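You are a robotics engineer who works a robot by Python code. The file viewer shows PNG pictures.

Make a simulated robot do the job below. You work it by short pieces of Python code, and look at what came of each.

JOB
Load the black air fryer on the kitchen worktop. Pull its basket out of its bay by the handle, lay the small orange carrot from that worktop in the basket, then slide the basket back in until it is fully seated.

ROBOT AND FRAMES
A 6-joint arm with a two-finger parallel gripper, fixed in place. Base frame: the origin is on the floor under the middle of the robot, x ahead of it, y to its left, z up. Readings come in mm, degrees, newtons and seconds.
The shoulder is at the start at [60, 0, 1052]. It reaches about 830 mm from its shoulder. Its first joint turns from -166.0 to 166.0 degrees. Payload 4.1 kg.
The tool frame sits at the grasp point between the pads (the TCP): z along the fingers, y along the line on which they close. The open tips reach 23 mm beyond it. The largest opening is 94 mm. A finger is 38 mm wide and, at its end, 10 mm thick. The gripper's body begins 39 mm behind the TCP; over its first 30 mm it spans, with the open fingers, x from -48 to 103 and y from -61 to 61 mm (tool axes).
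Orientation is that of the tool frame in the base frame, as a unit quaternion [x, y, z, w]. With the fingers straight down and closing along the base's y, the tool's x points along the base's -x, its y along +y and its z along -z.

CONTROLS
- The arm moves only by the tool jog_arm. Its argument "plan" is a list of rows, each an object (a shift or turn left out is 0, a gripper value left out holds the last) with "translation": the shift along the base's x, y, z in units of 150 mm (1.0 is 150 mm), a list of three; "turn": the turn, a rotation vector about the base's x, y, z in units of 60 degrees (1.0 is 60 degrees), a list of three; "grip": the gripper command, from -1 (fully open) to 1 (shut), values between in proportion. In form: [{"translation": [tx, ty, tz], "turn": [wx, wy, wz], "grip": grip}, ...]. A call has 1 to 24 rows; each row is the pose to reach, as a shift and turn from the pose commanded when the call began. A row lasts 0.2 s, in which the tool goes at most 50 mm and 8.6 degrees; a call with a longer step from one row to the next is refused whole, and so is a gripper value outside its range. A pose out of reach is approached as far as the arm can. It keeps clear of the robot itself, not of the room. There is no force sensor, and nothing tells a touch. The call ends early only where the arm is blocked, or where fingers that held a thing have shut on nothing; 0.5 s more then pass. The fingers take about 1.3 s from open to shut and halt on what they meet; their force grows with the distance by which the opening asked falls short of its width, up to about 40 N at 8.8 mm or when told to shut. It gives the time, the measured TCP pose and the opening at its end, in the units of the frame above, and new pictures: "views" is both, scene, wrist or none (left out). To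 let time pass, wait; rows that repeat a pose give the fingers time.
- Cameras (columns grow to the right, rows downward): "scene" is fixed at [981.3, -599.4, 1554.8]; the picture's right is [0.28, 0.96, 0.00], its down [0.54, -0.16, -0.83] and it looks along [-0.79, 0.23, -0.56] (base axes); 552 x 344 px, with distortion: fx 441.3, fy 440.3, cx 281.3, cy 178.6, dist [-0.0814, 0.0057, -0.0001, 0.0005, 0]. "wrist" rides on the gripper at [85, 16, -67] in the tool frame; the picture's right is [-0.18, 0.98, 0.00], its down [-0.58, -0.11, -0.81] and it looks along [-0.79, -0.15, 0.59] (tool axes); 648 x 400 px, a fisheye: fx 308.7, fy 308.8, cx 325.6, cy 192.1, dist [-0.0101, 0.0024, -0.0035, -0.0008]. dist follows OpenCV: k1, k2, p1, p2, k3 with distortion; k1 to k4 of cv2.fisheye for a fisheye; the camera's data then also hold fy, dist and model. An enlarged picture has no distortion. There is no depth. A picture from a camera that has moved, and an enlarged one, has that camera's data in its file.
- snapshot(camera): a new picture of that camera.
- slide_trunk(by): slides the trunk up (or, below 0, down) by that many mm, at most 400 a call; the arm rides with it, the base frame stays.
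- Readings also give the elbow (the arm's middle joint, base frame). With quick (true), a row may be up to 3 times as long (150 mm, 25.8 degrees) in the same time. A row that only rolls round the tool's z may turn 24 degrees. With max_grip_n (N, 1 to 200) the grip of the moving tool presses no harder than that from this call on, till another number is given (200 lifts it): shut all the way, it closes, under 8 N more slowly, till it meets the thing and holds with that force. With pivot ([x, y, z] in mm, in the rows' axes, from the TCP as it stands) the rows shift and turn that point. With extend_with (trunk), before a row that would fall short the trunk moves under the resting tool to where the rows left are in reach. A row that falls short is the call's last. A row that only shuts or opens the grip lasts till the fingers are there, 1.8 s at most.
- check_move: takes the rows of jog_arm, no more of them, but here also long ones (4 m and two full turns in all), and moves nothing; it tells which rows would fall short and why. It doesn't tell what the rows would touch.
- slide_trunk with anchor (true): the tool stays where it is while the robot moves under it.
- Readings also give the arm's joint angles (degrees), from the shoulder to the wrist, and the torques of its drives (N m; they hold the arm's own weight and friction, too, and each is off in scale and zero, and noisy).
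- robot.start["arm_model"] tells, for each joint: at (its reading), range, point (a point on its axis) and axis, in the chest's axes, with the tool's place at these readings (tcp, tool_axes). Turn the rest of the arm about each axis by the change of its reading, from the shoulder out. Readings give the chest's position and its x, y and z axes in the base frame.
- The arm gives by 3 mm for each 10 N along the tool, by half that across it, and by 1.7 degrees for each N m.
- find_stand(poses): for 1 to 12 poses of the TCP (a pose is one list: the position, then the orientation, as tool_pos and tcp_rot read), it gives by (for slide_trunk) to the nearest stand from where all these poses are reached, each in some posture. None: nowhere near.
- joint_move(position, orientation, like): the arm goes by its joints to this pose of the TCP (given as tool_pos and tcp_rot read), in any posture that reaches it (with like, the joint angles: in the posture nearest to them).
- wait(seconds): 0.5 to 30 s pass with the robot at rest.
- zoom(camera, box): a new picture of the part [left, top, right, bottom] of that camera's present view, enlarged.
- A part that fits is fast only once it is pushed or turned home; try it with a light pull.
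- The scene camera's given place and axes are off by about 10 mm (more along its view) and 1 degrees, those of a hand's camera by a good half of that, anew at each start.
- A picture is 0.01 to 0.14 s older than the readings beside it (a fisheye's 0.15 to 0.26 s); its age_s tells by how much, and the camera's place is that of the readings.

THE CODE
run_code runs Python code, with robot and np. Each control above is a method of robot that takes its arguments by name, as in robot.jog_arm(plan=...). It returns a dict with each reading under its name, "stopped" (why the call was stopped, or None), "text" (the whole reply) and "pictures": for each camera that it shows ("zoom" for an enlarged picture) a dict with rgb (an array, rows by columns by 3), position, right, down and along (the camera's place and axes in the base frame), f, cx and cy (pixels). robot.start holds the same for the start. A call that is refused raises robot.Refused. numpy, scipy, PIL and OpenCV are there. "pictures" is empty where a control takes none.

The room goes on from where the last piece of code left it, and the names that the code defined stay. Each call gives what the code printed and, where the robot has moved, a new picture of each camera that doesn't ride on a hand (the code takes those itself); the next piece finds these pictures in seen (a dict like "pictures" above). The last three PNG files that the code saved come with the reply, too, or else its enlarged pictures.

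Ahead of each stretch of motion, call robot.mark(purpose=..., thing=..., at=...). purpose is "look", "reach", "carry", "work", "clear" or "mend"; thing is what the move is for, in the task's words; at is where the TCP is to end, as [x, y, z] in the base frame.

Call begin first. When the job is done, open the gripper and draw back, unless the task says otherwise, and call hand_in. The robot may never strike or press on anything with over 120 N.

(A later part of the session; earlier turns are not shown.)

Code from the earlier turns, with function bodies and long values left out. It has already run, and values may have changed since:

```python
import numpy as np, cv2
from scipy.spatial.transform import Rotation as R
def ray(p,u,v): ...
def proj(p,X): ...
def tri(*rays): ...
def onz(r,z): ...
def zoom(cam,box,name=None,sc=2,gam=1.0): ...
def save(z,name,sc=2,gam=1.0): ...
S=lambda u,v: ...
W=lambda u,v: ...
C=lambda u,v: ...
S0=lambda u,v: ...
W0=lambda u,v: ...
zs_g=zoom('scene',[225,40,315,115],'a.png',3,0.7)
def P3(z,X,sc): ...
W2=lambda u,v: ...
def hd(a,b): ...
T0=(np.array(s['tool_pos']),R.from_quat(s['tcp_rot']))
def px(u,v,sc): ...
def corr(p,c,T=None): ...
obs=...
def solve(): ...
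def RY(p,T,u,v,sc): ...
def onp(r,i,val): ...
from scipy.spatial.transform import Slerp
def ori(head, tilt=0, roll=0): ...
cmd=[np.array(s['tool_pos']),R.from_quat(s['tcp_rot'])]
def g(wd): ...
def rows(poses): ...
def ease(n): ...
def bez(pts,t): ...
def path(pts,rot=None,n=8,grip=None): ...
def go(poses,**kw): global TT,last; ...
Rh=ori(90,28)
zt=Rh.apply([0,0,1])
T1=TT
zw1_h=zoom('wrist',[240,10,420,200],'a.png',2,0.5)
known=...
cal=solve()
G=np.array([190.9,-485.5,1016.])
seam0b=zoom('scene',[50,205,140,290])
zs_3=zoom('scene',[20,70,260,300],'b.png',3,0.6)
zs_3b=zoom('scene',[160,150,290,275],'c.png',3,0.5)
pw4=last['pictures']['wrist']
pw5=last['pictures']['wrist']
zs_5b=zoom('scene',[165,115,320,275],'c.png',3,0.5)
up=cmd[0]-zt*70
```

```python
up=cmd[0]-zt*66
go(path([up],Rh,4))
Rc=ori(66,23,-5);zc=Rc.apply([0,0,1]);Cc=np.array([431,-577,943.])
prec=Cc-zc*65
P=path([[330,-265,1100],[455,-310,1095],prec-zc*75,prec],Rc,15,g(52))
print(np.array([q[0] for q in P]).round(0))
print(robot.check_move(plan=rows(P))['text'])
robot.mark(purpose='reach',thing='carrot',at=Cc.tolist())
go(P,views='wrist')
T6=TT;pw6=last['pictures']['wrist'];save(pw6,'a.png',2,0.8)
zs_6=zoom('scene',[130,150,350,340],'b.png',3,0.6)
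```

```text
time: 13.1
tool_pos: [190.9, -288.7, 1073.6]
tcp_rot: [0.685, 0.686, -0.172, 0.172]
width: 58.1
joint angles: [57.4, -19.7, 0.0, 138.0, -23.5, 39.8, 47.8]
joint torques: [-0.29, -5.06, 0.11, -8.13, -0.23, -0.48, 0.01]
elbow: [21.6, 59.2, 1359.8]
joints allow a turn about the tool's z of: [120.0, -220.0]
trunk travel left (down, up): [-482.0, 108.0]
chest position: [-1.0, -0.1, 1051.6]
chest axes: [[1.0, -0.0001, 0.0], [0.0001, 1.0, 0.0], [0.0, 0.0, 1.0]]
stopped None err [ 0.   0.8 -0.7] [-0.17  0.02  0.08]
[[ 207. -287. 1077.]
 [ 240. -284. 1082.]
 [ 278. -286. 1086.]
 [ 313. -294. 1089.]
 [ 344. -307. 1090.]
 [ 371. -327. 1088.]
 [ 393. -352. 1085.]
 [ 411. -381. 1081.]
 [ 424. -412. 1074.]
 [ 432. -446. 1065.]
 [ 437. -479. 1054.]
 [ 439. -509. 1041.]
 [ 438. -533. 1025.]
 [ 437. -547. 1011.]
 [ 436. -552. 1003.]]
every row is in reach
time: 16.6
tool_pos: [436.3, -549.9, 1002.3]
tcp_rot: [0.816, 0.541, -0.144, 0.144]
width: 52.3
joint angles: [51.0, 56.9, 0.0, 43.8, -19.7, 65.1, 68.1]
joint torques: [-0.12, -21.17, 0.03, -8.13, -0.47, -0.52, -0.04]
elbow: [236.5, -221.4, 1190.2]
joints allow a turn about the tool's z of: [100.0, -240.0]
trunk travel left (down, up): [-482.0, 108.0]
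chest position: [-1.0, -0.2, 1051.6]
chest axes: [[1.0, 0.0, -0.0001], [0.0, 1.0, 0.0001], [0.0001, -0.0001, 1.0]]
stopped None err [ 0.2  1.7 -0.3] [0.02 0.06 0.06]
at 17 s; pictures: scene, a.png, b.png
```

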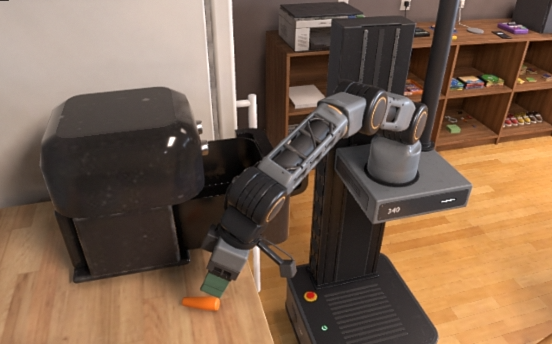

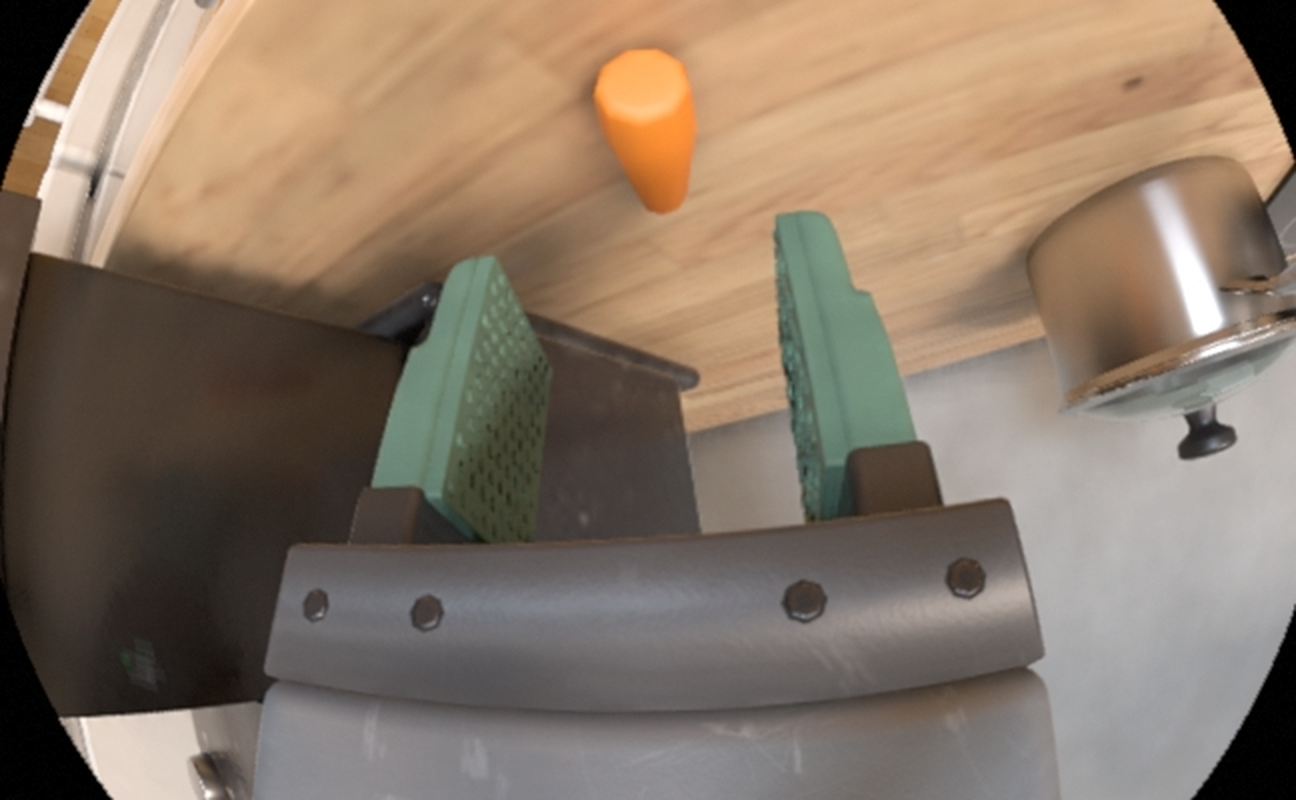

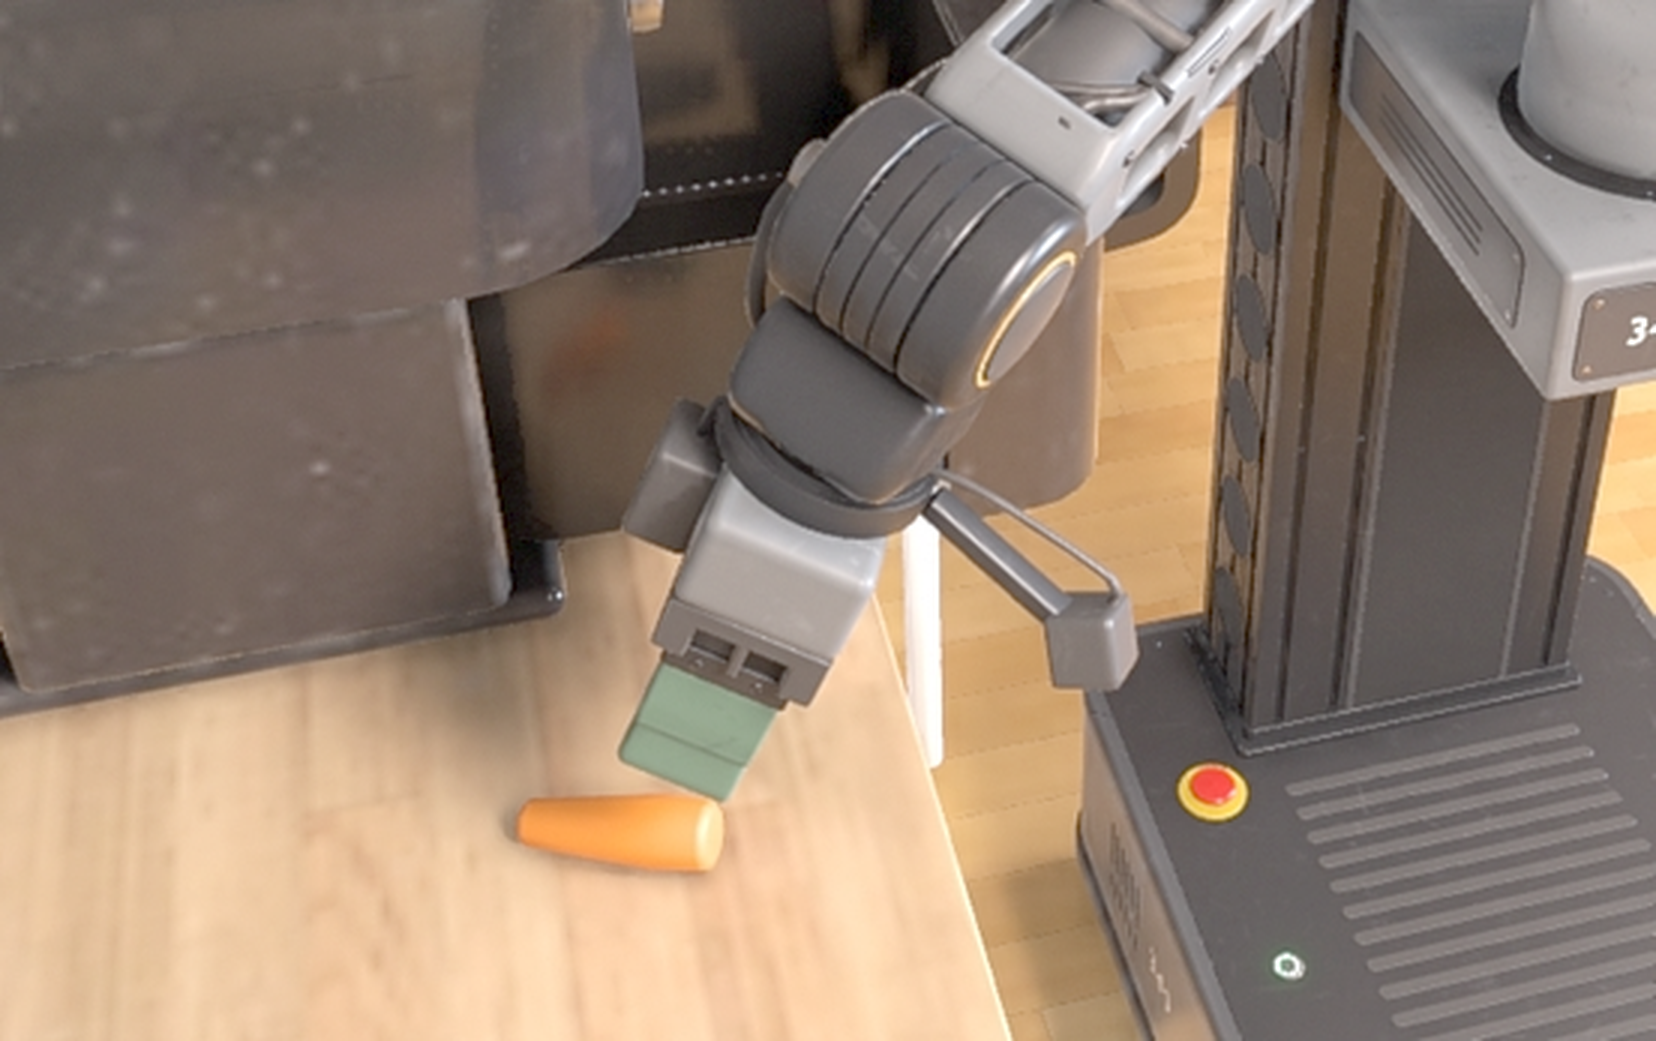

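```python
zw6=zoom('wrist',[270,10,380,120],'a.png',2,1.3)
q=corr(zw6,cal,T6)
print(P3(q,[439.8,-558,927.3],2),P3(q,[411.6,-619.1,920.5],2),P3(corr(pw6,cal,T6),[588.7,-662.4,914],2))
zw6b=zoom('wrist',[0,90,220,390],'b.png',2,0.5)
```

```text
[534.  499.5] [ 673.5 1119. ] [1125.4   91.1]
at 17 s; pictures: a.png, b.png
```

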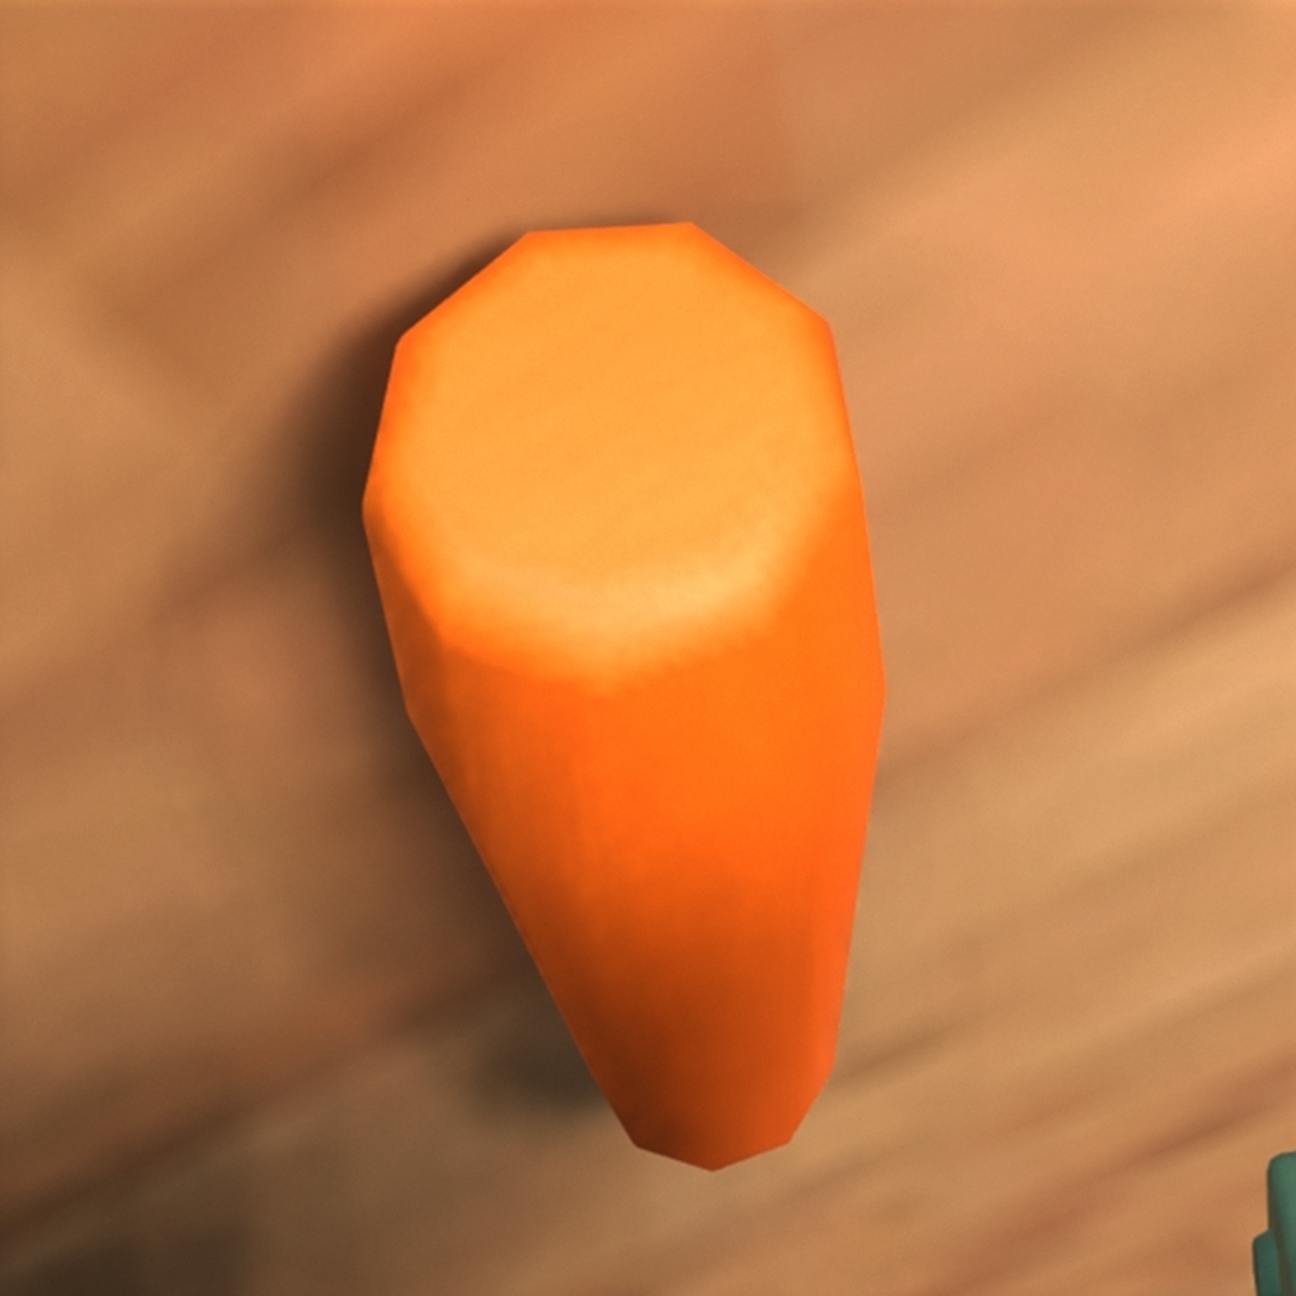

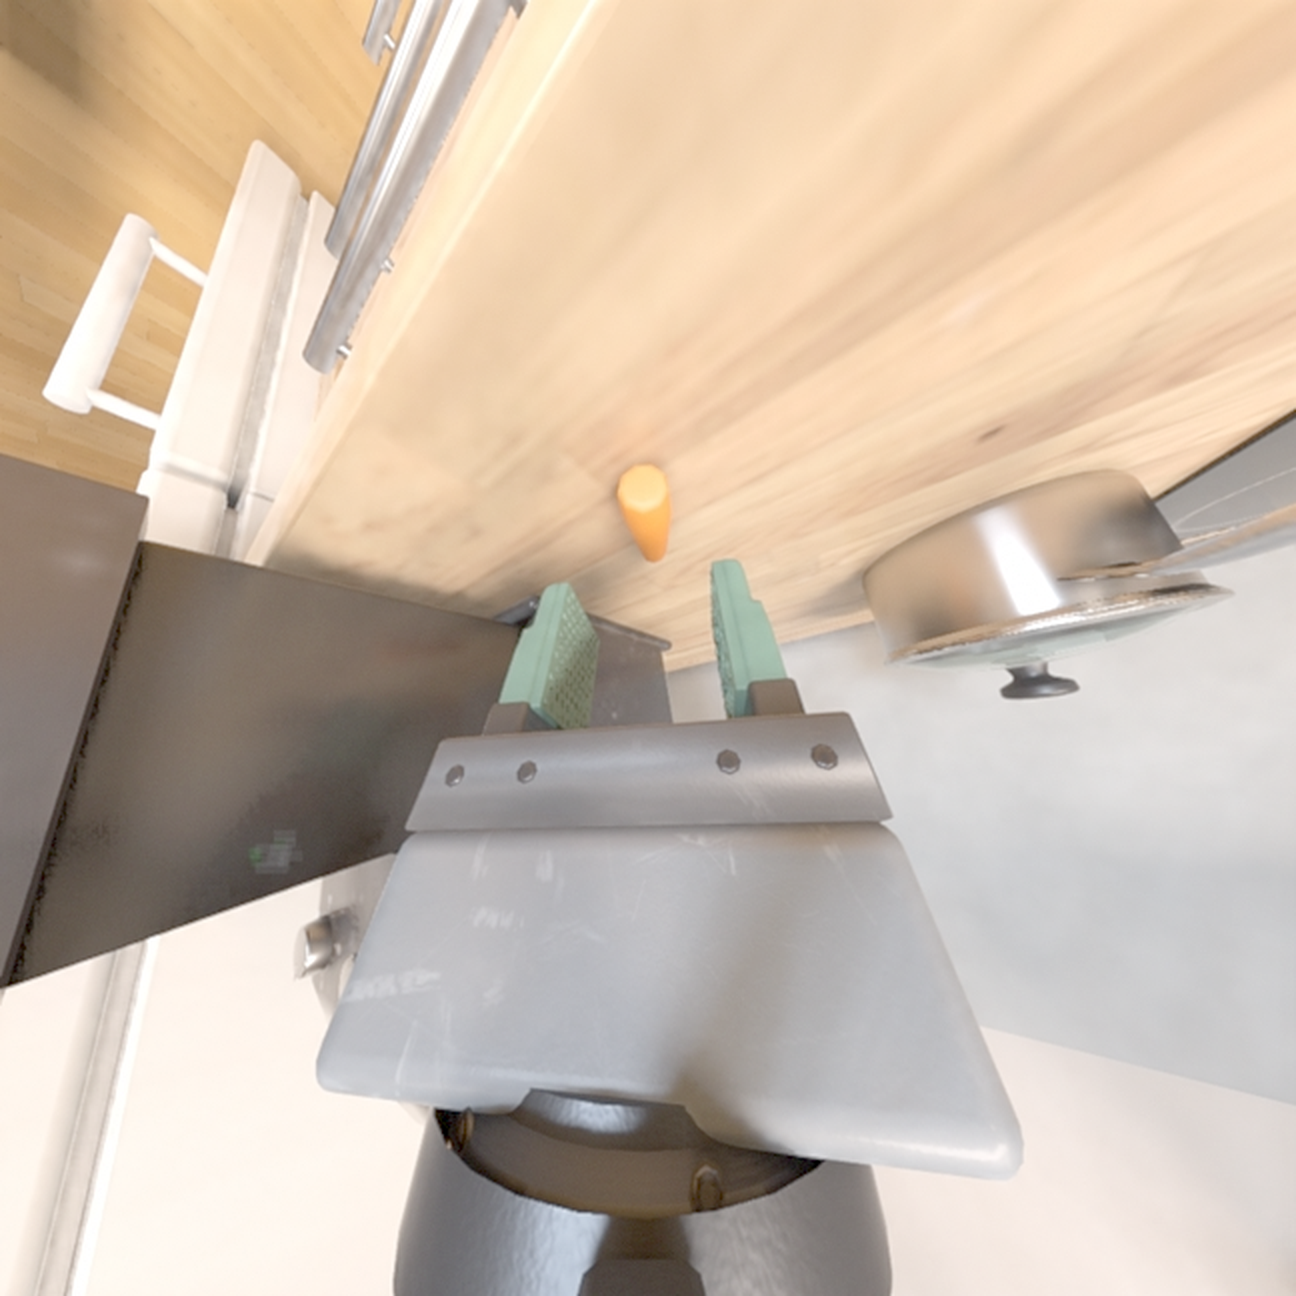

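```python
obs['thick'].append((zw6,T6,px(615,435,2)));obs['thin'].append((zw6,T6,px(714,1050,2)))
obs['knot'].append((zw6b,T6,px(990,433,2)))
obs['k2'].append((zw6b,T6,px(301,950,2)))
obs['pcorner']=[(zw6b,T6,px(148,495,2)),(zs_5b,None,px(956,853,3))]
known+=[(zs_6,None,T6,-1,35,px(614,760,3)),(zs_6,None,T6,1,35,px(727,805,3))]
cal=solve()
def tips(Pp,Rr,wd): return np.array([Pp+Rr.apply([sx*19,sy*(wd/2+t),23]) for sx in(-1,1) for sy in(-1,1) for t in (0,9)]).round(1)
print(tips(Cc,Rc,42))
print('tub rim',[onp(RY(zw6b,T6,*a,2),0,298) for a in[(15,983),(395,853),(145,541),(495,620)]])
print([onp(RY(zs_5b,None,*a,3),0,298) for a in[(560,537),(920,483),(500,873),(930,797)]])
```

```text
cost 304.11518673118513 
cal [ 9.100e+00 -3.700e-01  1.431e+01  8.300e-01 -1.000e-02  7.600e-01
  4.300e+00  1.780e+00  1.960e+00  4.700e-01  8.400e-01 -5.900e-01] [ 1.850e+01  2.430e+01  4.000e-01 -4.801e+02  9.104e+02  5.000e-01]
thick [ 441.2 -559.6  920.9]
thin [ 413.  -621.2  913.4]
k1 [ 146.  -533.4 1139. ]
k2 [ 225.6 -527.9 1128.8]
r1 [ 173.1 -547.3 1050.7]
r2 [ 209.  -547.  1050.5]
Z [ 145.7 -547.4 1052. ]
knot [ 597.5 -668.1  901.5]
pcorner [ 326.  -447.2  936.4]
[[ 402.7 -594.1  927.6]
 [ 394.4 -590.7  926.9]
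 [ 441.5 -609.8  931. ]
 [ 449.8 -613.2  931.7]
 [ 416.9 -562.2  912.8]
 [ 408.6 -558.8  912.1]
 [ 455.7 -577.9  916.2]
 [ 464.  -581.2  916.9]]
tub rim [array([ 298. , -450.7, 1067.5]), array([ 298. , -529.7, 1067.7]), array([ 298. , -448.6,  938.9]), array([ 298. , -581.2,  936.5])]
[array([ 298. , -559.4, 1064.9]), array([ 298. , -449.8, 1065.1]), array([ 298. , -589.8,  937. ]), array([ 298. , -448.8,  937.2])]
at 17 s; pictures: none, as the robot has not moved
```

```python
obs['k1'].append(obs['k2'].pop())
cal=solve()
for n in obs: print(n,tri(*[ray(corr(p_,cal,T_),*u) for p_,T_,u in obs[n]]))
for p_,Tc,T_,sx,y,u in known:
    o,d=ray(corr(p_,cal,Tc),*u);print(Tc is None,sx,y,np.linalg.norm(np.cross(T_[0]+T_[1].apply([sx*18.5,y,23])-o,d)).round(1))
```

```text
cost 22.03527242115646 
cal [ 9.600e+00 -1.310e+00  1.572e+01  9.100e-01  1.000e-02  7.500e-01
  6.270e+00  1.360e+00  7.600e-01 -1.000e-02  8.000e-02 -3.100e-01] [ 1.880e+01  2.300e+01  7.000e-01 -4.795e+02  9.094e+02  3.000e-01]
thick [ 443.  -559.   924.8]
thin [ 414.5 -620.6  917.4]
k1 [ 144.9 -533.3 1139.3]
k2 [ 235.1 -533.3 1139.6]
r1 [ 173.1 -545.1 1053.2]
r2 [ 208.8 -545.1 1053.3]
Z [ 145.7 -544.9 1054.3]
knot [ 596.7 -666.1  908.9]
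pcorner [ 319.7 -445.7  932. ]
thick (array([ 443. , -559. ,  924.8]), [0.7, 0.8, 0.6, 0.9])
thin (array([ 414.5, -620.6,  917.4]), [1.2, 0.6, 0.4, 1.8])
k1 (array([ 144.9, -533.3, 1139.3]), [0.8, 1.0, 0.6])
k2 (array([ 235.1, -533.3, 1139.6]), [1.0, 1.0])
r1 (array([ 173.1, -545.1, 1053.2]), [0.3, 0.3])
r2 (array([ 208.8, -545.1, 1053.3]), [0.2, 0.2])
Z (array([ 145.7, -544.9, 1054.3]), [0.2, 0.2])
knot (array([ 596.7, -666.1,  908.9]), [0.2, 0.8, 0.7])
pcorner (array([ 319.7, -445.7,  932. ]), [0.7, 0.7])
True -1 -47.1 0.7
True -1 47.1 1.2
True 1 47.1 1.1
False 1 -47.1 1.0
False -1 -47.1 1.1
False 1 47.1 0.5
False -1 47.1 1.0
True -1 -33.1 2.0
True -1 42 1.6
True 1 42 1.3
False 1 -33.1 0.5
False -1 -33.1 0.3
False 1 33.1 0.8
True -1 35 1.4
True 1 35 1.5
at 17 s; pictures: none, as the robot has not moved
```

```python
Cc=np.array([431.3,-580.8,943.3]);Rc=ori(65.5,23,-5)
print(tips(Cc,Rc,44)[:,2].min())
P=path([Cc-zc*25,Cc],Rc,7,g(44))
print(robot.check_move(plan=rows(P))['text'])
robot.mark(purpose='reach',thing='carrot',at=Cc.tolist())
go(P+[(Cc,Rc,1.0)],views='wrist',max_grip_n=20)
T7=TT;pw7=last['pictures']['wrist'];save(pw7,'a.png',2,0.8)
zs_7=zoom('scene',[150,230,330,340],'b.png',3,0.6)
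```

```text
912.3
every row is in reach
time: 19.9
tool_pos: [429.9, -580.5, 943.0]
tcp_rot: [0.819, 0.537, -0.144, 0.143]
width: 24.6
joint angles: [53.0, 67.7, 0.0, 33.6, -19.4, 64.2, 66.8]
joint torques: [-0.04, -21.44, -0.01, -8.22, -0.37, -0.44, -0.05]
elbow: [241.3, -240.4, 1135.4]
joints allow a turn about the tool's z of: [100.0, -240.0]
trunk travel left (down, up): [-482.0, 108.0]
chest position: [-1.0, -0.2, 1051.6]
chest axes: [[1.0, 0.0, 0.0], [0.0, 1.0, 0.0], [0.0, 0.0, 1.0]]
stopped None err [-1.4  0.3 -0.3] [ 0.1   0.   -0.02]
at 20 s; pictures: scene, a.png, b.png
```

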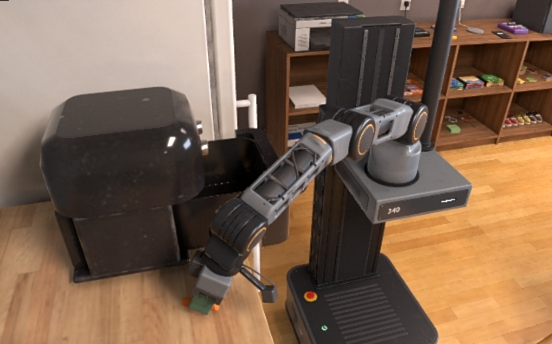

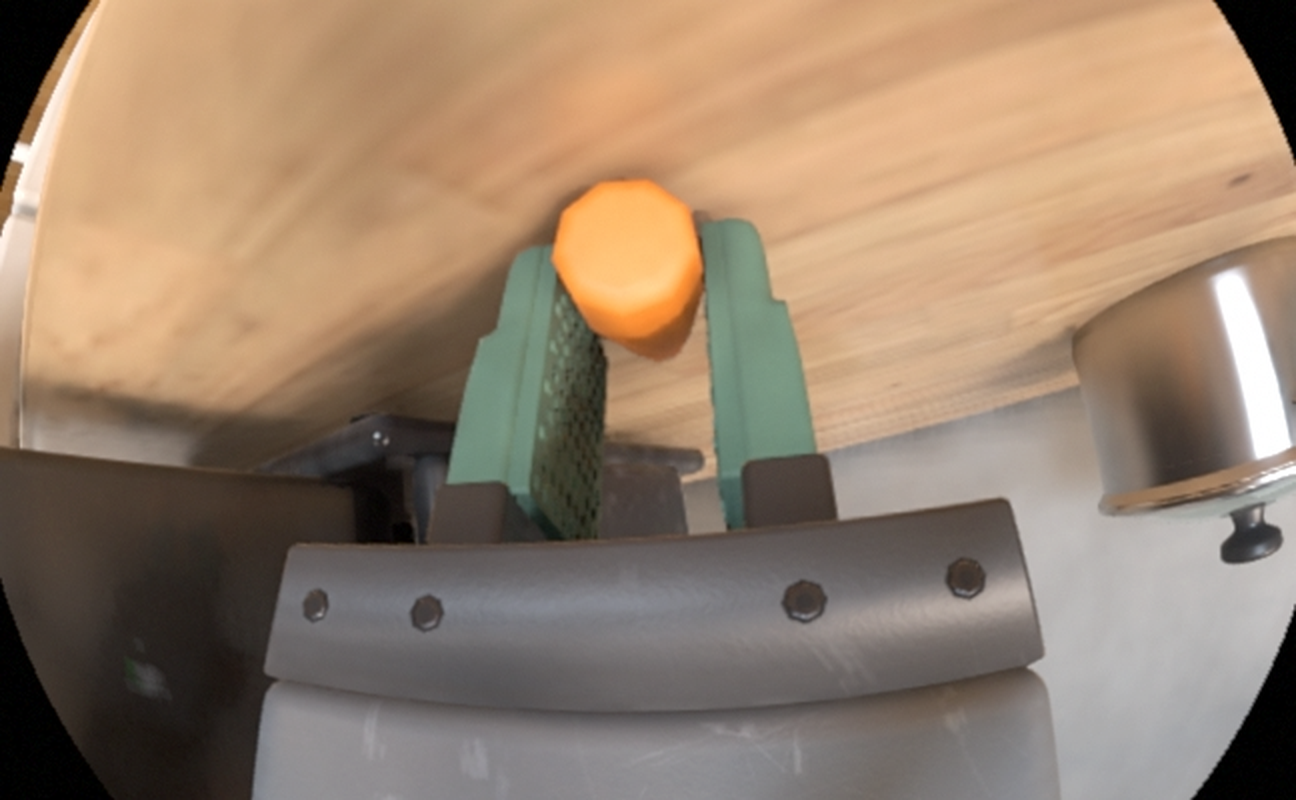

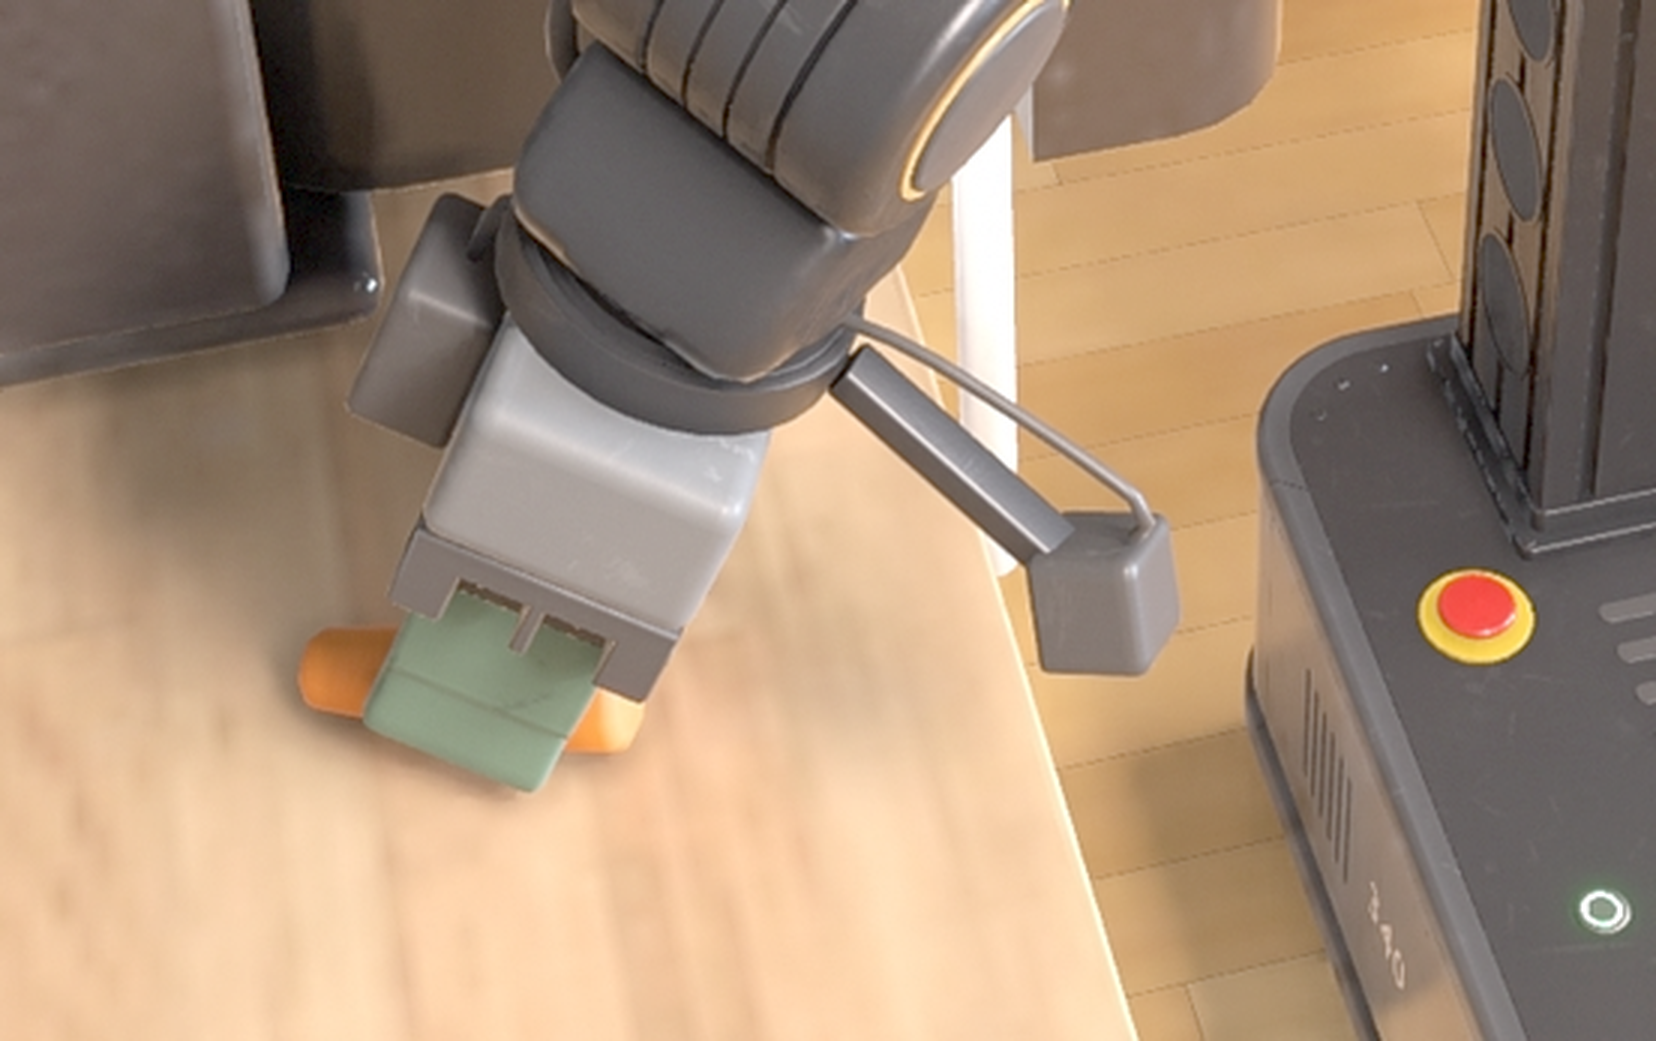

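```python
def intool(r,T,i,val):
    o=T[1].inv().apply(r[0]-T[0]);d=T[1].inv().apply(r[1]);return (o+d*(val-o[i])/d[i]).round(1)
print('cam',[intool(RY(zs_7,None,*a,3),T7,1,y) for a,y in[((1180,620),10),((1145,675),28),((1042,670),26),((1168,515),8),((1140,495),17)]])
print('box',[intool(RY(zs_7,None,*a,3),T7,1,y) for a,y in[((345,408),16),((412,298),16)]])
print('body (near face x=-25)',[intool(RY(zs_g,None,*a,3),T0,0,-25) for a in[(530,497),(1180,442),(520,125),(1187,85)]])
print('body (wrist, x=25)',[intool(RY(zw6b,T6,*a,2),T6,0,25) for a in[(440,740),(848,713),(406,830),(890,820),(318,1075),(1020,1160)]])
for z in(1072,1075): print('panel',[onz(RY(zs_5b,None,*a,3),z) for a in[(946,507),(933,466),(1038,425),(935,195),(785,100),(790,124)]])
for z in(1063,1066): print('rim',[onz(RY(zs_5b,None,*a,3),z) for a in[(560,535),(920,481),(1016,410),(925,205),(620,170),(790,150)]])
print('floor edge',[onp(RY(zs_5b,None,*a,3),0,x) for a in[(680,446),(680,462)] for x in(88,95)])
print('head front',[onp(RY(zs_5b,None,*a,3),0,x) for a,x in[((585,440),260),((568,240),235),((609,215),235),((570,75),145)]])
```

```text
cam [array([116.4,  10. , -76.3]), array([111.2,  28. , -77.3]), array([ 94.2,  26. , -66.2]), array([103.9,   8. , -97.9]), array([  94.9,   17. , -107.9])]
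box [array([-45.9,  16. , -48.6]), array([-43.1,  16. , -81.1])]
body (near face x=-25) [array([-25. , -47.1, -38.8]), array([-25. ,  47.7, -38.8]), array([-25. , -47. , -90.9]), array([-25. ,  46.9, -90. ])]
body (wrist, x=25) [array([ 25. , -48.9, -38.6]), array([ 25. ,  48.7, -39.2]), array([ 25. , -48.2, -58.6]), array([ 25. ,  48.2, -59. ]), array([ 25. , -46.1, -91.1]), array([ 25. ,  47. , -91.6])]
panel [array([ 319.3, -446.7, 1072. ]), array([ 297.6, -445.6, 1072. ]), array([ 284. , -408.8, 1072. ]), array([ 135. , -406.8, 1072. ]), array([  51.3, -444.8, 1072. ]), array([  70.4, -446.6, 1072. ])]
panel [array([ 323.4, -447.6, 1075. ]), array([ 301.7, -446.5, 1075. ]), array([ 288.3, -409.9, 1075. ]), array([ 140.1, -408. , 1075. ]), array([  57. , -445.8, 1075. ]), array([  75.9, -447.5, 1075. ])]
rim [array([ 292.3, -559.1, 1063. ]), array([ 291.9, -448.5, 1063. ]), array([ 261.3, -409.9, 1063. ]), array([ 125.7, -408.4, 1063. ]), array([  73.6, -510.4, 1063. ]), array([  73.7, -447.6, 1063. ])]
rim [array([ 296.4, -559.3, 1066. ]), array([ 296. , -449.4, 1066. ]), array([ 265.6, -411.1, 1066. ]), array([ 130.8, -409.6, 1066. ]), array([  79., -511., 1066.]), array([  79.1, -448.5, 1066. ])]
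floor edge [array([  88. , -498.1,  948.1]), array([  95. , -498.9,  952.9]), array([  88. , -498.6,  940.7]), array([  95. , -499.4,  945.5])]
head front [array([ 260. , -546.5, 1073.9]), array([ 235. , -543.8, 1130.4]), array([ 235. , -530.8, 1137.4]), array([ 145. , -531. , 1139.9])]
at 20 s; pictures: none, as the robot has not moved
```

```python
def boxpts(x,y,z,n=5): return np.array([[a,b,c] for a in np.linspace(*x,n) for b in np.linspace(*y,n) for c in np.linspace(*z,n)])
HP=np.vstack([boxpts((-25,25),(-48.5,48.5),(-92,-39)),boxpts((-48,-25),(-17,17),(-82,-45),3),boxpts((80,116),(2,32),(-98,-52),3),boxpts((-19,19),(-34,34),(-39,23),3),boxpts((-33,33),(-33,33),(-140,-92),3)])
CP=T7[1].inv().apply(np.array([[443,-559,924.8-12],[414.5,-620.6,917.4-7.5],[435,-576.3,910],[414.5,-620.6,925]])-T7[0])
OB={'head':((62,320),(-825,-544),(1072,1222)),'knob1':((127,163),(-545,-531),(1122,1158)),'knob2':((217,253),(-545,-531),(1122,1158)),
'panel':((60,322),(-411,-379),(930,1076)),'pR':((296,322),(-447,-379),(930,1076)),'pL':((60,86),(-447,-379),(930,1076)),'wR':((295,299),(-620,-411),(937,1068)),'wL':((82,86),(-620,-411),(937,1068)),'fridge':((-600,30),(-1100,-440),(0,1800))}
def clear(P,start=None):
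    out={k:1e9 for k in OB};prev=start or (cmd[0],cmd[1])
    for q in P:
        sl=Slerp([0,1],R.concatenate([prev[1],q[1]]))
        for t in (.25,.5,.75,1):
            X=prev[0]*(1-t)+np.array(q[0])*t+sl(t).apply(np.vstack([HP,CP]))
            for k,b in OB.items():
                b=np.array(b);out[k]=min(out[k],np.linalg.norm(np.maximum(0,np.maximum(b[:,0]-X,X-b[:,1])),axis=1).min())
        prev=(np.array(q[0]),q[1])
    return {k:round(float(v)) for k,v in out.items()}
Rp=ori(0,17,-5);print(Rp.apply([0,0,1]))
A=np.array([144,-470,1110.])
P=path([[438,-550,1060],[450,-445,1180],[340,-455,1185],[150,-464,1190],A],Rp,19)
print(np.array([q[0] for q in P]).round(0));print(clear(P))
print(robot.check_move(plan=rows(P+[([144,-475,1040],Rp),([144,-480,980],Rp)]))['text'])
print(clear([([144,-475,1040],Rp),([144,-480,980],Rp)],(A,Rp)))
print(Rp.apply(CP).round(1))
```

```text
[-0.29125914 -0.08715574 -0.95266573]
[[ 432. -577.  957.]
 [ 433. -567.  983.]
 [ 434. -553. 1015.]
 [ 432. -537. 1046.]
 [ 427. -522. 1073.]
 [ 419. -508. 1097.]
 [ 406. -495. 1118.]
 [ 389. -484. 1136.]
 [ 369. -476. 1149.]
 [ 344. -470. 1159.]
 [ 316. -465. 1166.]
 [ 286. -463. 1169.]
 [ 256. -462. 1169.]
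 [ 225. -463. 1166.]
 [ 197. -464. 1159.]
 [ 172. -466. 1148.]
 [ 154. -468. 1134.]
 [ 146. -469. 1119.]
 [ 144. -470. 1110.]]
{'head': 29, 'knob1': 16, 'knob2': 26, 'panel': 27, 'pR': 53, 'pL': 32, 'wR': 57, 'wL': 19, 'fridge': 73}
every row is in reach
{'head': 23, 'knob1': 14, 'knob2': 26, 'panel': 11, 'pR': 27, 'pL': 27, 'wR': 11, 'wL': 17, 'fridge': 73}
[[ 28.   -3.  -27.5]
 [-39.2  -2.7 -37.3]
 [  9.3  -2.9 -32.2]
 [-40.8  -2.6 -22.3]]
at 20 s; pictures: scene
```

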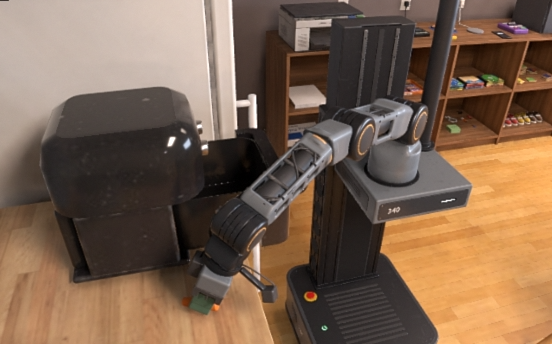

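```python
A=np.array([142,-470.5,1110.])
P=path([[438,-550,1060],[450,-445,1175],[340,-455,1175],[148,-464,1180],A],Rp,18)
print(clear(P))
robot.mark(purpose='carry',thing='carrot',at=[142,-480,980])
go(P,views='wrist')
T8=TT;pw8=last['pictures']['wrist'];save(pw8,'a.png',2,0.5)
zs_8=zoom('scene',[170,60,320,230],'b.png',3,0.6)
zw8=zoom('wrist',[0,90,220,390],'c.png',2,0.5)
```

```text
{'head': 29, 'knob1': 16, 'knob2': 26, 'panel': 28, 'pR': 47, 'pL': 31, 'wR': 50, 'wL': 17, 'fridge': 71}
time: 23.9
tool_pos: [142.0, -468.9, 1109.9]
tcp_rot: [0.988, 0.005, -0.148, 0.041]
width: 24.6
joint angles: [73.6, 19.8, 0.0, 85.8, -18.4, 75.2, 110.7]
joint torques: [-0.15, -14.69, -0.01, -7.93, -0.44, -0.19, 0.01]
elbow: [99.0, -132.5, 1333.4]
joints allow a turn about the tool's z of: [60.0, -280.0]
trunk travel left (down, up): [-482.0, 108.0]
chest position: [-1.0, -0.2, 1051.6]
chest axes: [[1.0, 0.0, 0.0], [0.0, 1.0, 0.0001], [0.0, -0.0001, 1.0]]
stopped None err [ 0.   1.6 -0.1] [ 0.22  0.03 -0.2 ]
at 24 s; pictures: scene, a.png, b.png, c.png
```

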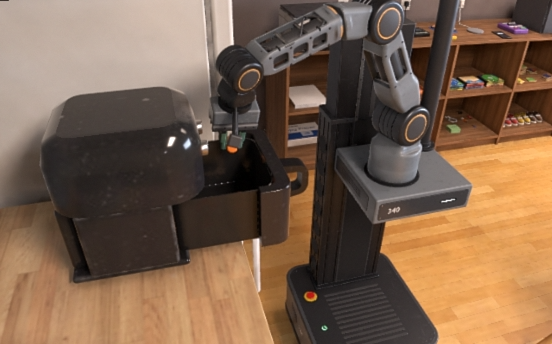

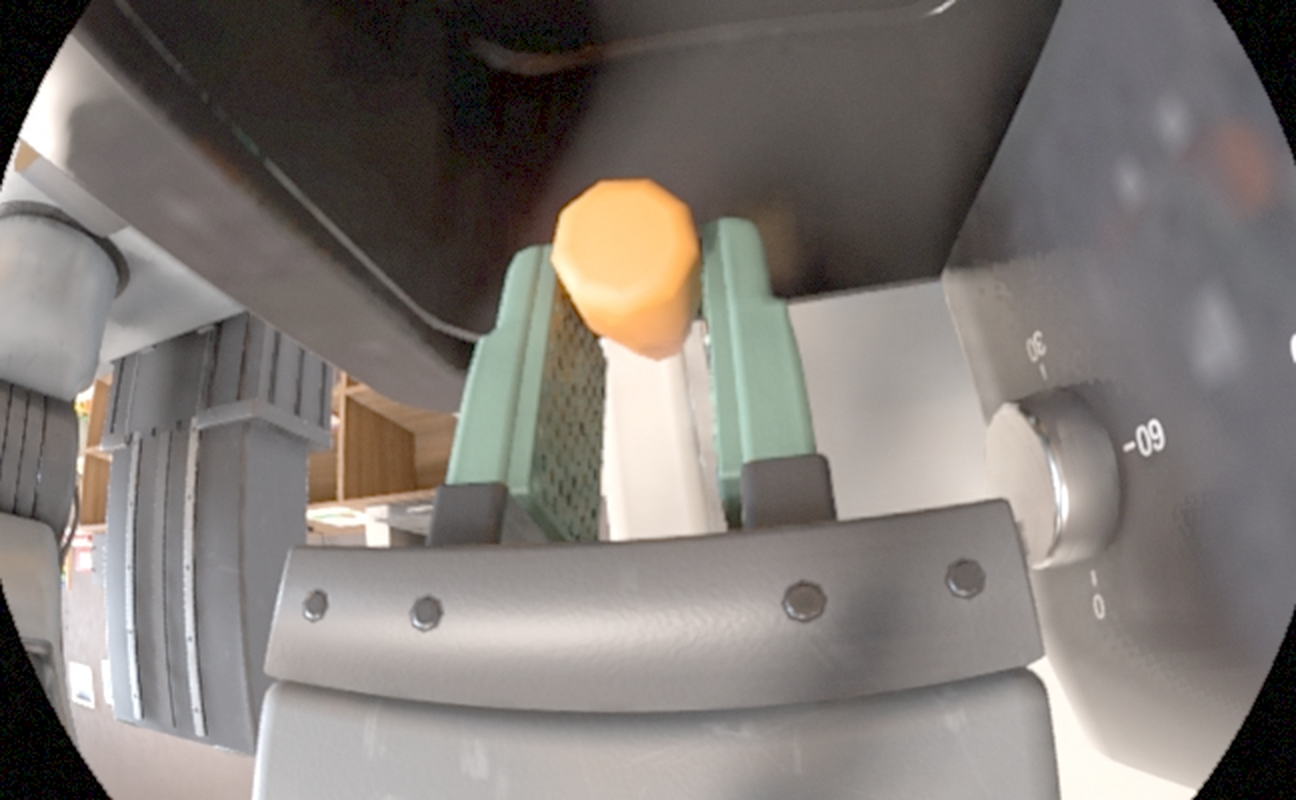

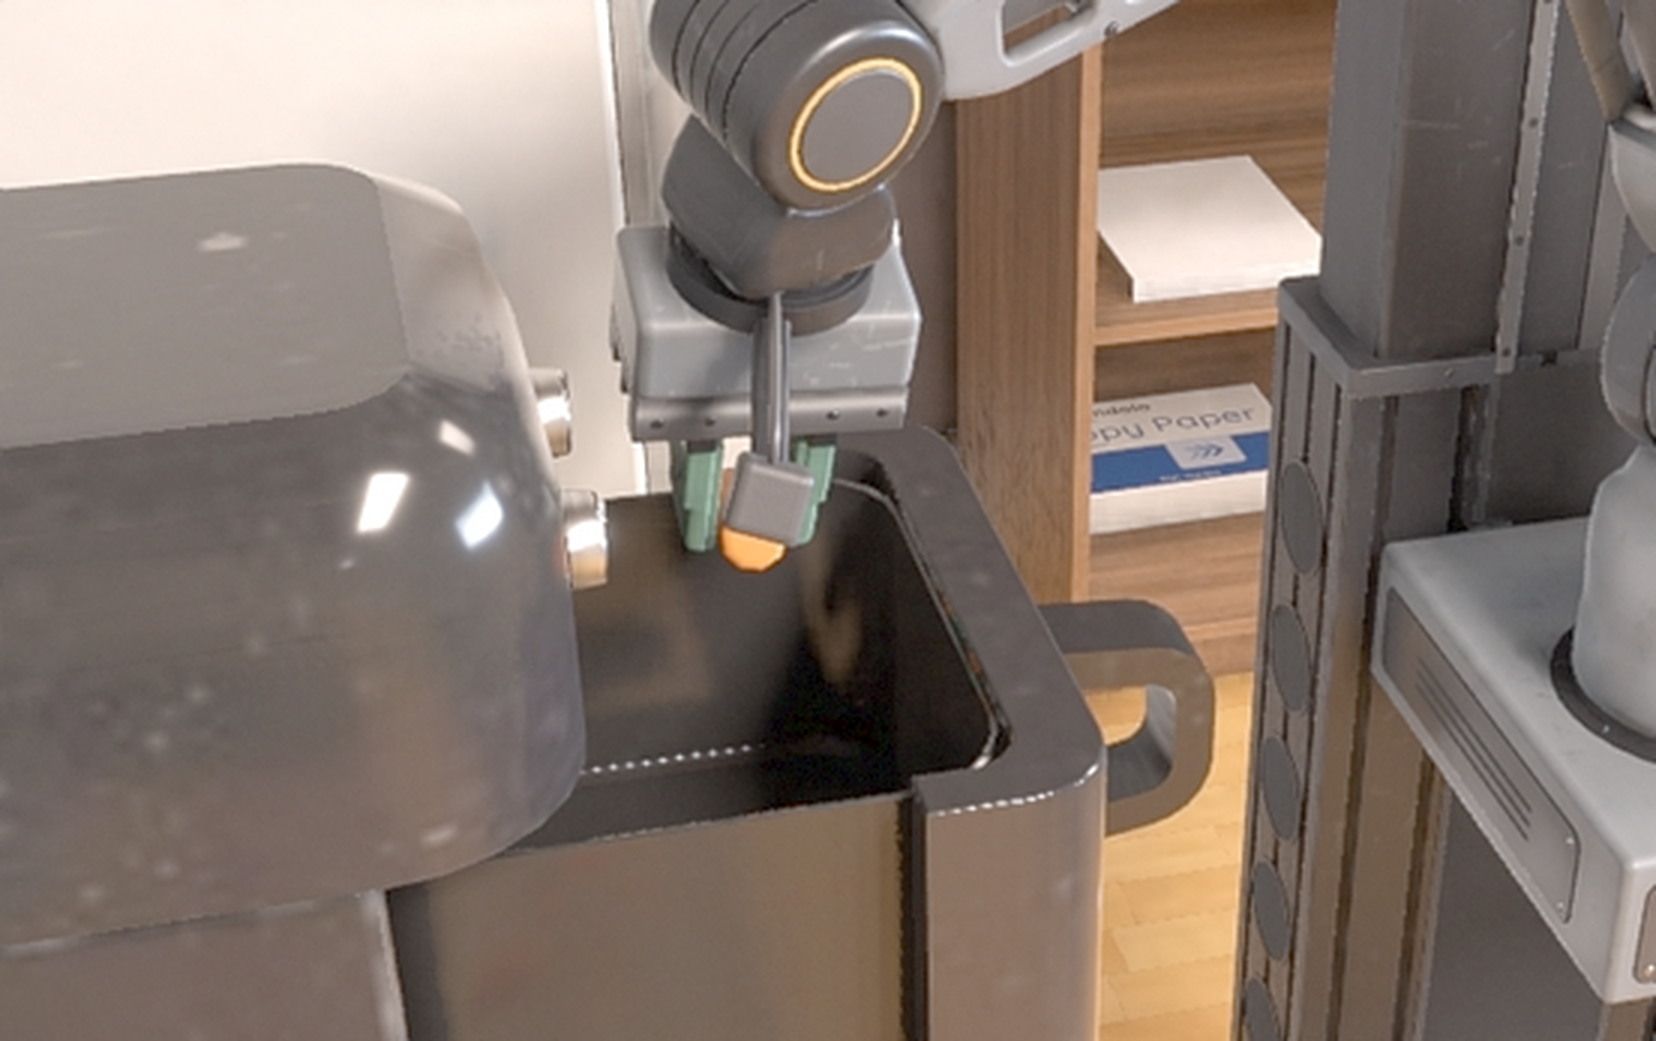

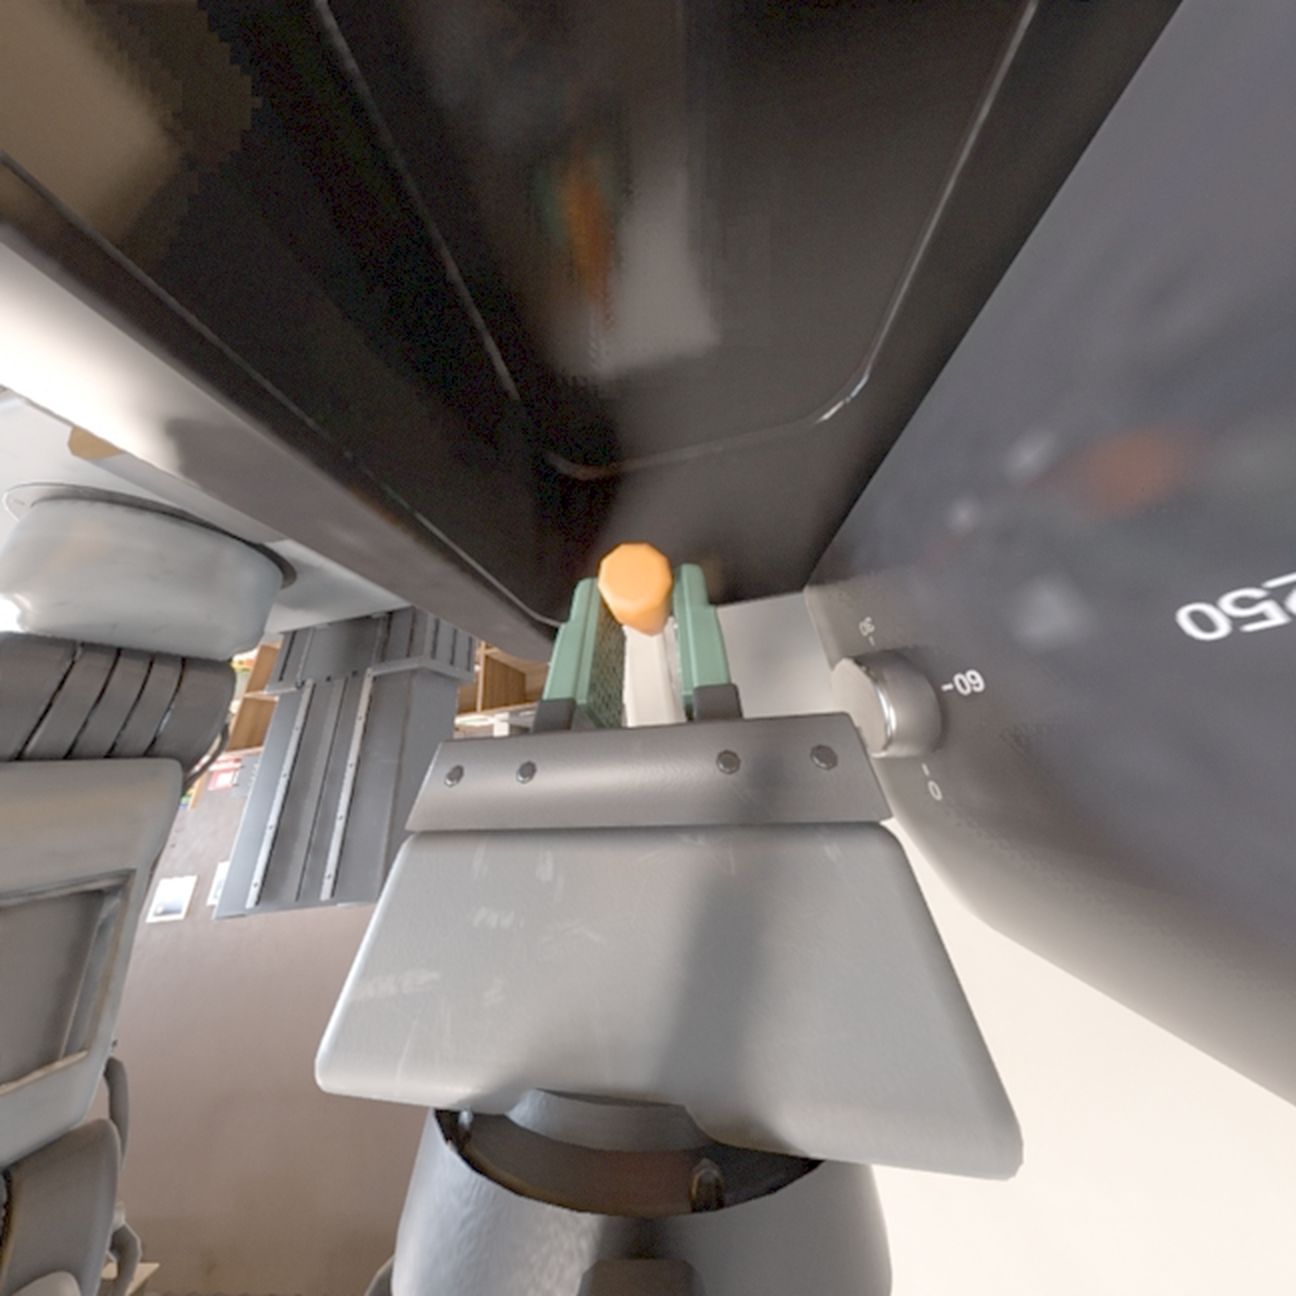

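```python
def linetri(rays,ax):
    k=[i for i in range(3) if i!=ax];A_=[];b_=[]
    for o,d in rays:
        n=np.array([d[k[1]],-d[k[0]]]);n/=np.linalg.norm(n);A_.append(n);b_.append(n@o[k])
    return np.linalg.lstsq(np.array(A_),np.array(b_),rcond=None)[0].round(1)
print('floor far edge x,z',linetri([RY(zw8,T8,700,451,2),RY(zs_8,None,670,760,3)],1),linetri([RY(zw8,T8,700,446,2),RY(zs_8,None,670,772,3)],1))
print('far rim x,z',linetri([RY(pw8,T8,870,287,2),RY(zs_8,None,630,497,3)],1))
print('front rim',[onz(RY(zw8,T8,*a,2),1067) for a in[(10,165),(200,325),(420,520),(520,605)]])
print('panel top',[onz(RY(zw8,T8,*a,2),1075) for a in[(0,240),(0,385),(400,600)]])
print('floor front/rear',[onz(RY(zw8,T8,*a,2),945) for a in[(325,10),(450,265),(515,395),(1030,10),(880,335)]])
print('knob',onp(RY(pw8,T8,1055,490,2),0,160),onp(RY(pw8,T8,988,450,2),0,131))
print('drum',[onp(RY(zs_8,None,*a,3),0,x) for a,x in[((650,30),178),((662,185),170),((945,70),215),((615,240),150),((920,320),190)]])
```

```text
floor far edge x,z [ 88.1 947.4] [ 86.1 940. ]
far rim x,z [  68.5 1060.1]
front rim [array([ 245.4, -410.4, 1067. ]), array([ 230.1, -410.9, 1067. ]), array([ 184.1, -409.2, 1067. ]), array([ 125.7, -408.8, 1067. ])]
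panel top [array([ 242.5, -406.9, 1075. ]), array([ 232.6, -379.7, 1075. ]), array([ 158.5, -377.5, 1075. ])]
floor front/rear [array([ 241.7, -418. ,  945. ]), array([ 195.8, -417. ,  945. ]), array([ 147.1, -416.7,  945. ]), array([ 207.7, -624.5,  945. ]), array([ 129.6, -622.1,  945. ])]
knob [ 160.  -532.  1142.8] [ 131.  -535.  1129.9]
drum [array([ 178. , -498.2, 1284.2]), array([ 170. , -496.9, 1229.6]), array([ 215. , -412.8, 1277.3]), array([ 150. , -511.4, 1203.3]), array([ 190. , -416. , 1181.5])]
at 24 s; pictures: none, as the robot has not moved
```

```python
B=np.array([142,-481.5,979.5])
P=path([[142,-475,1040],B],Rp,11);print(clear(P))
go(P,views='wrist')
T9=TT;pw9=last['pictures']['wrist'];save(pw9,'a.png',2,0.5)
zs_9=zoom('scene',[170,80,320,230],'b.png',3,0.6)
```

```text
{'head': 22, 'knob1': 13, 'knob2': 27, 'panel': 12, 'pR': 28, 'pL': 25, 'wR': 13, 'wL': 15, 'fridge': 71}
time: 26.6
tool_pos: [143.5, -480.7, 980.2]
tcp_rot: [0.988, 0.006, -0.148, 0.042]
width: 24.6
joint angles: [73.9, 29.2, 0.0, 94.7, -21.2, 57.8, 117.2]
joint torques: [0.16, -15.49, -0.11, -6.9, -0.31, -0.16, -0.1]
elbow: [110.5, -179.3, 1304.6]
joints allow a turn about the tool's z of: [50.0, -290.0]
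trunk travel left (down, up): [-482.0, 108.0]
chest position: [-1.0, -0.2, 1051.6]
chest axes: [[1.0, 0.0, 0.0], [0.0, 1.0, 0.0], [0.0, 0.0, 1.0]]
stopped None err [1.5 0.8 0.7] [ 0.12  0.04 -0.07]
at 27 s; pictures: scene, a.png, b.png
```

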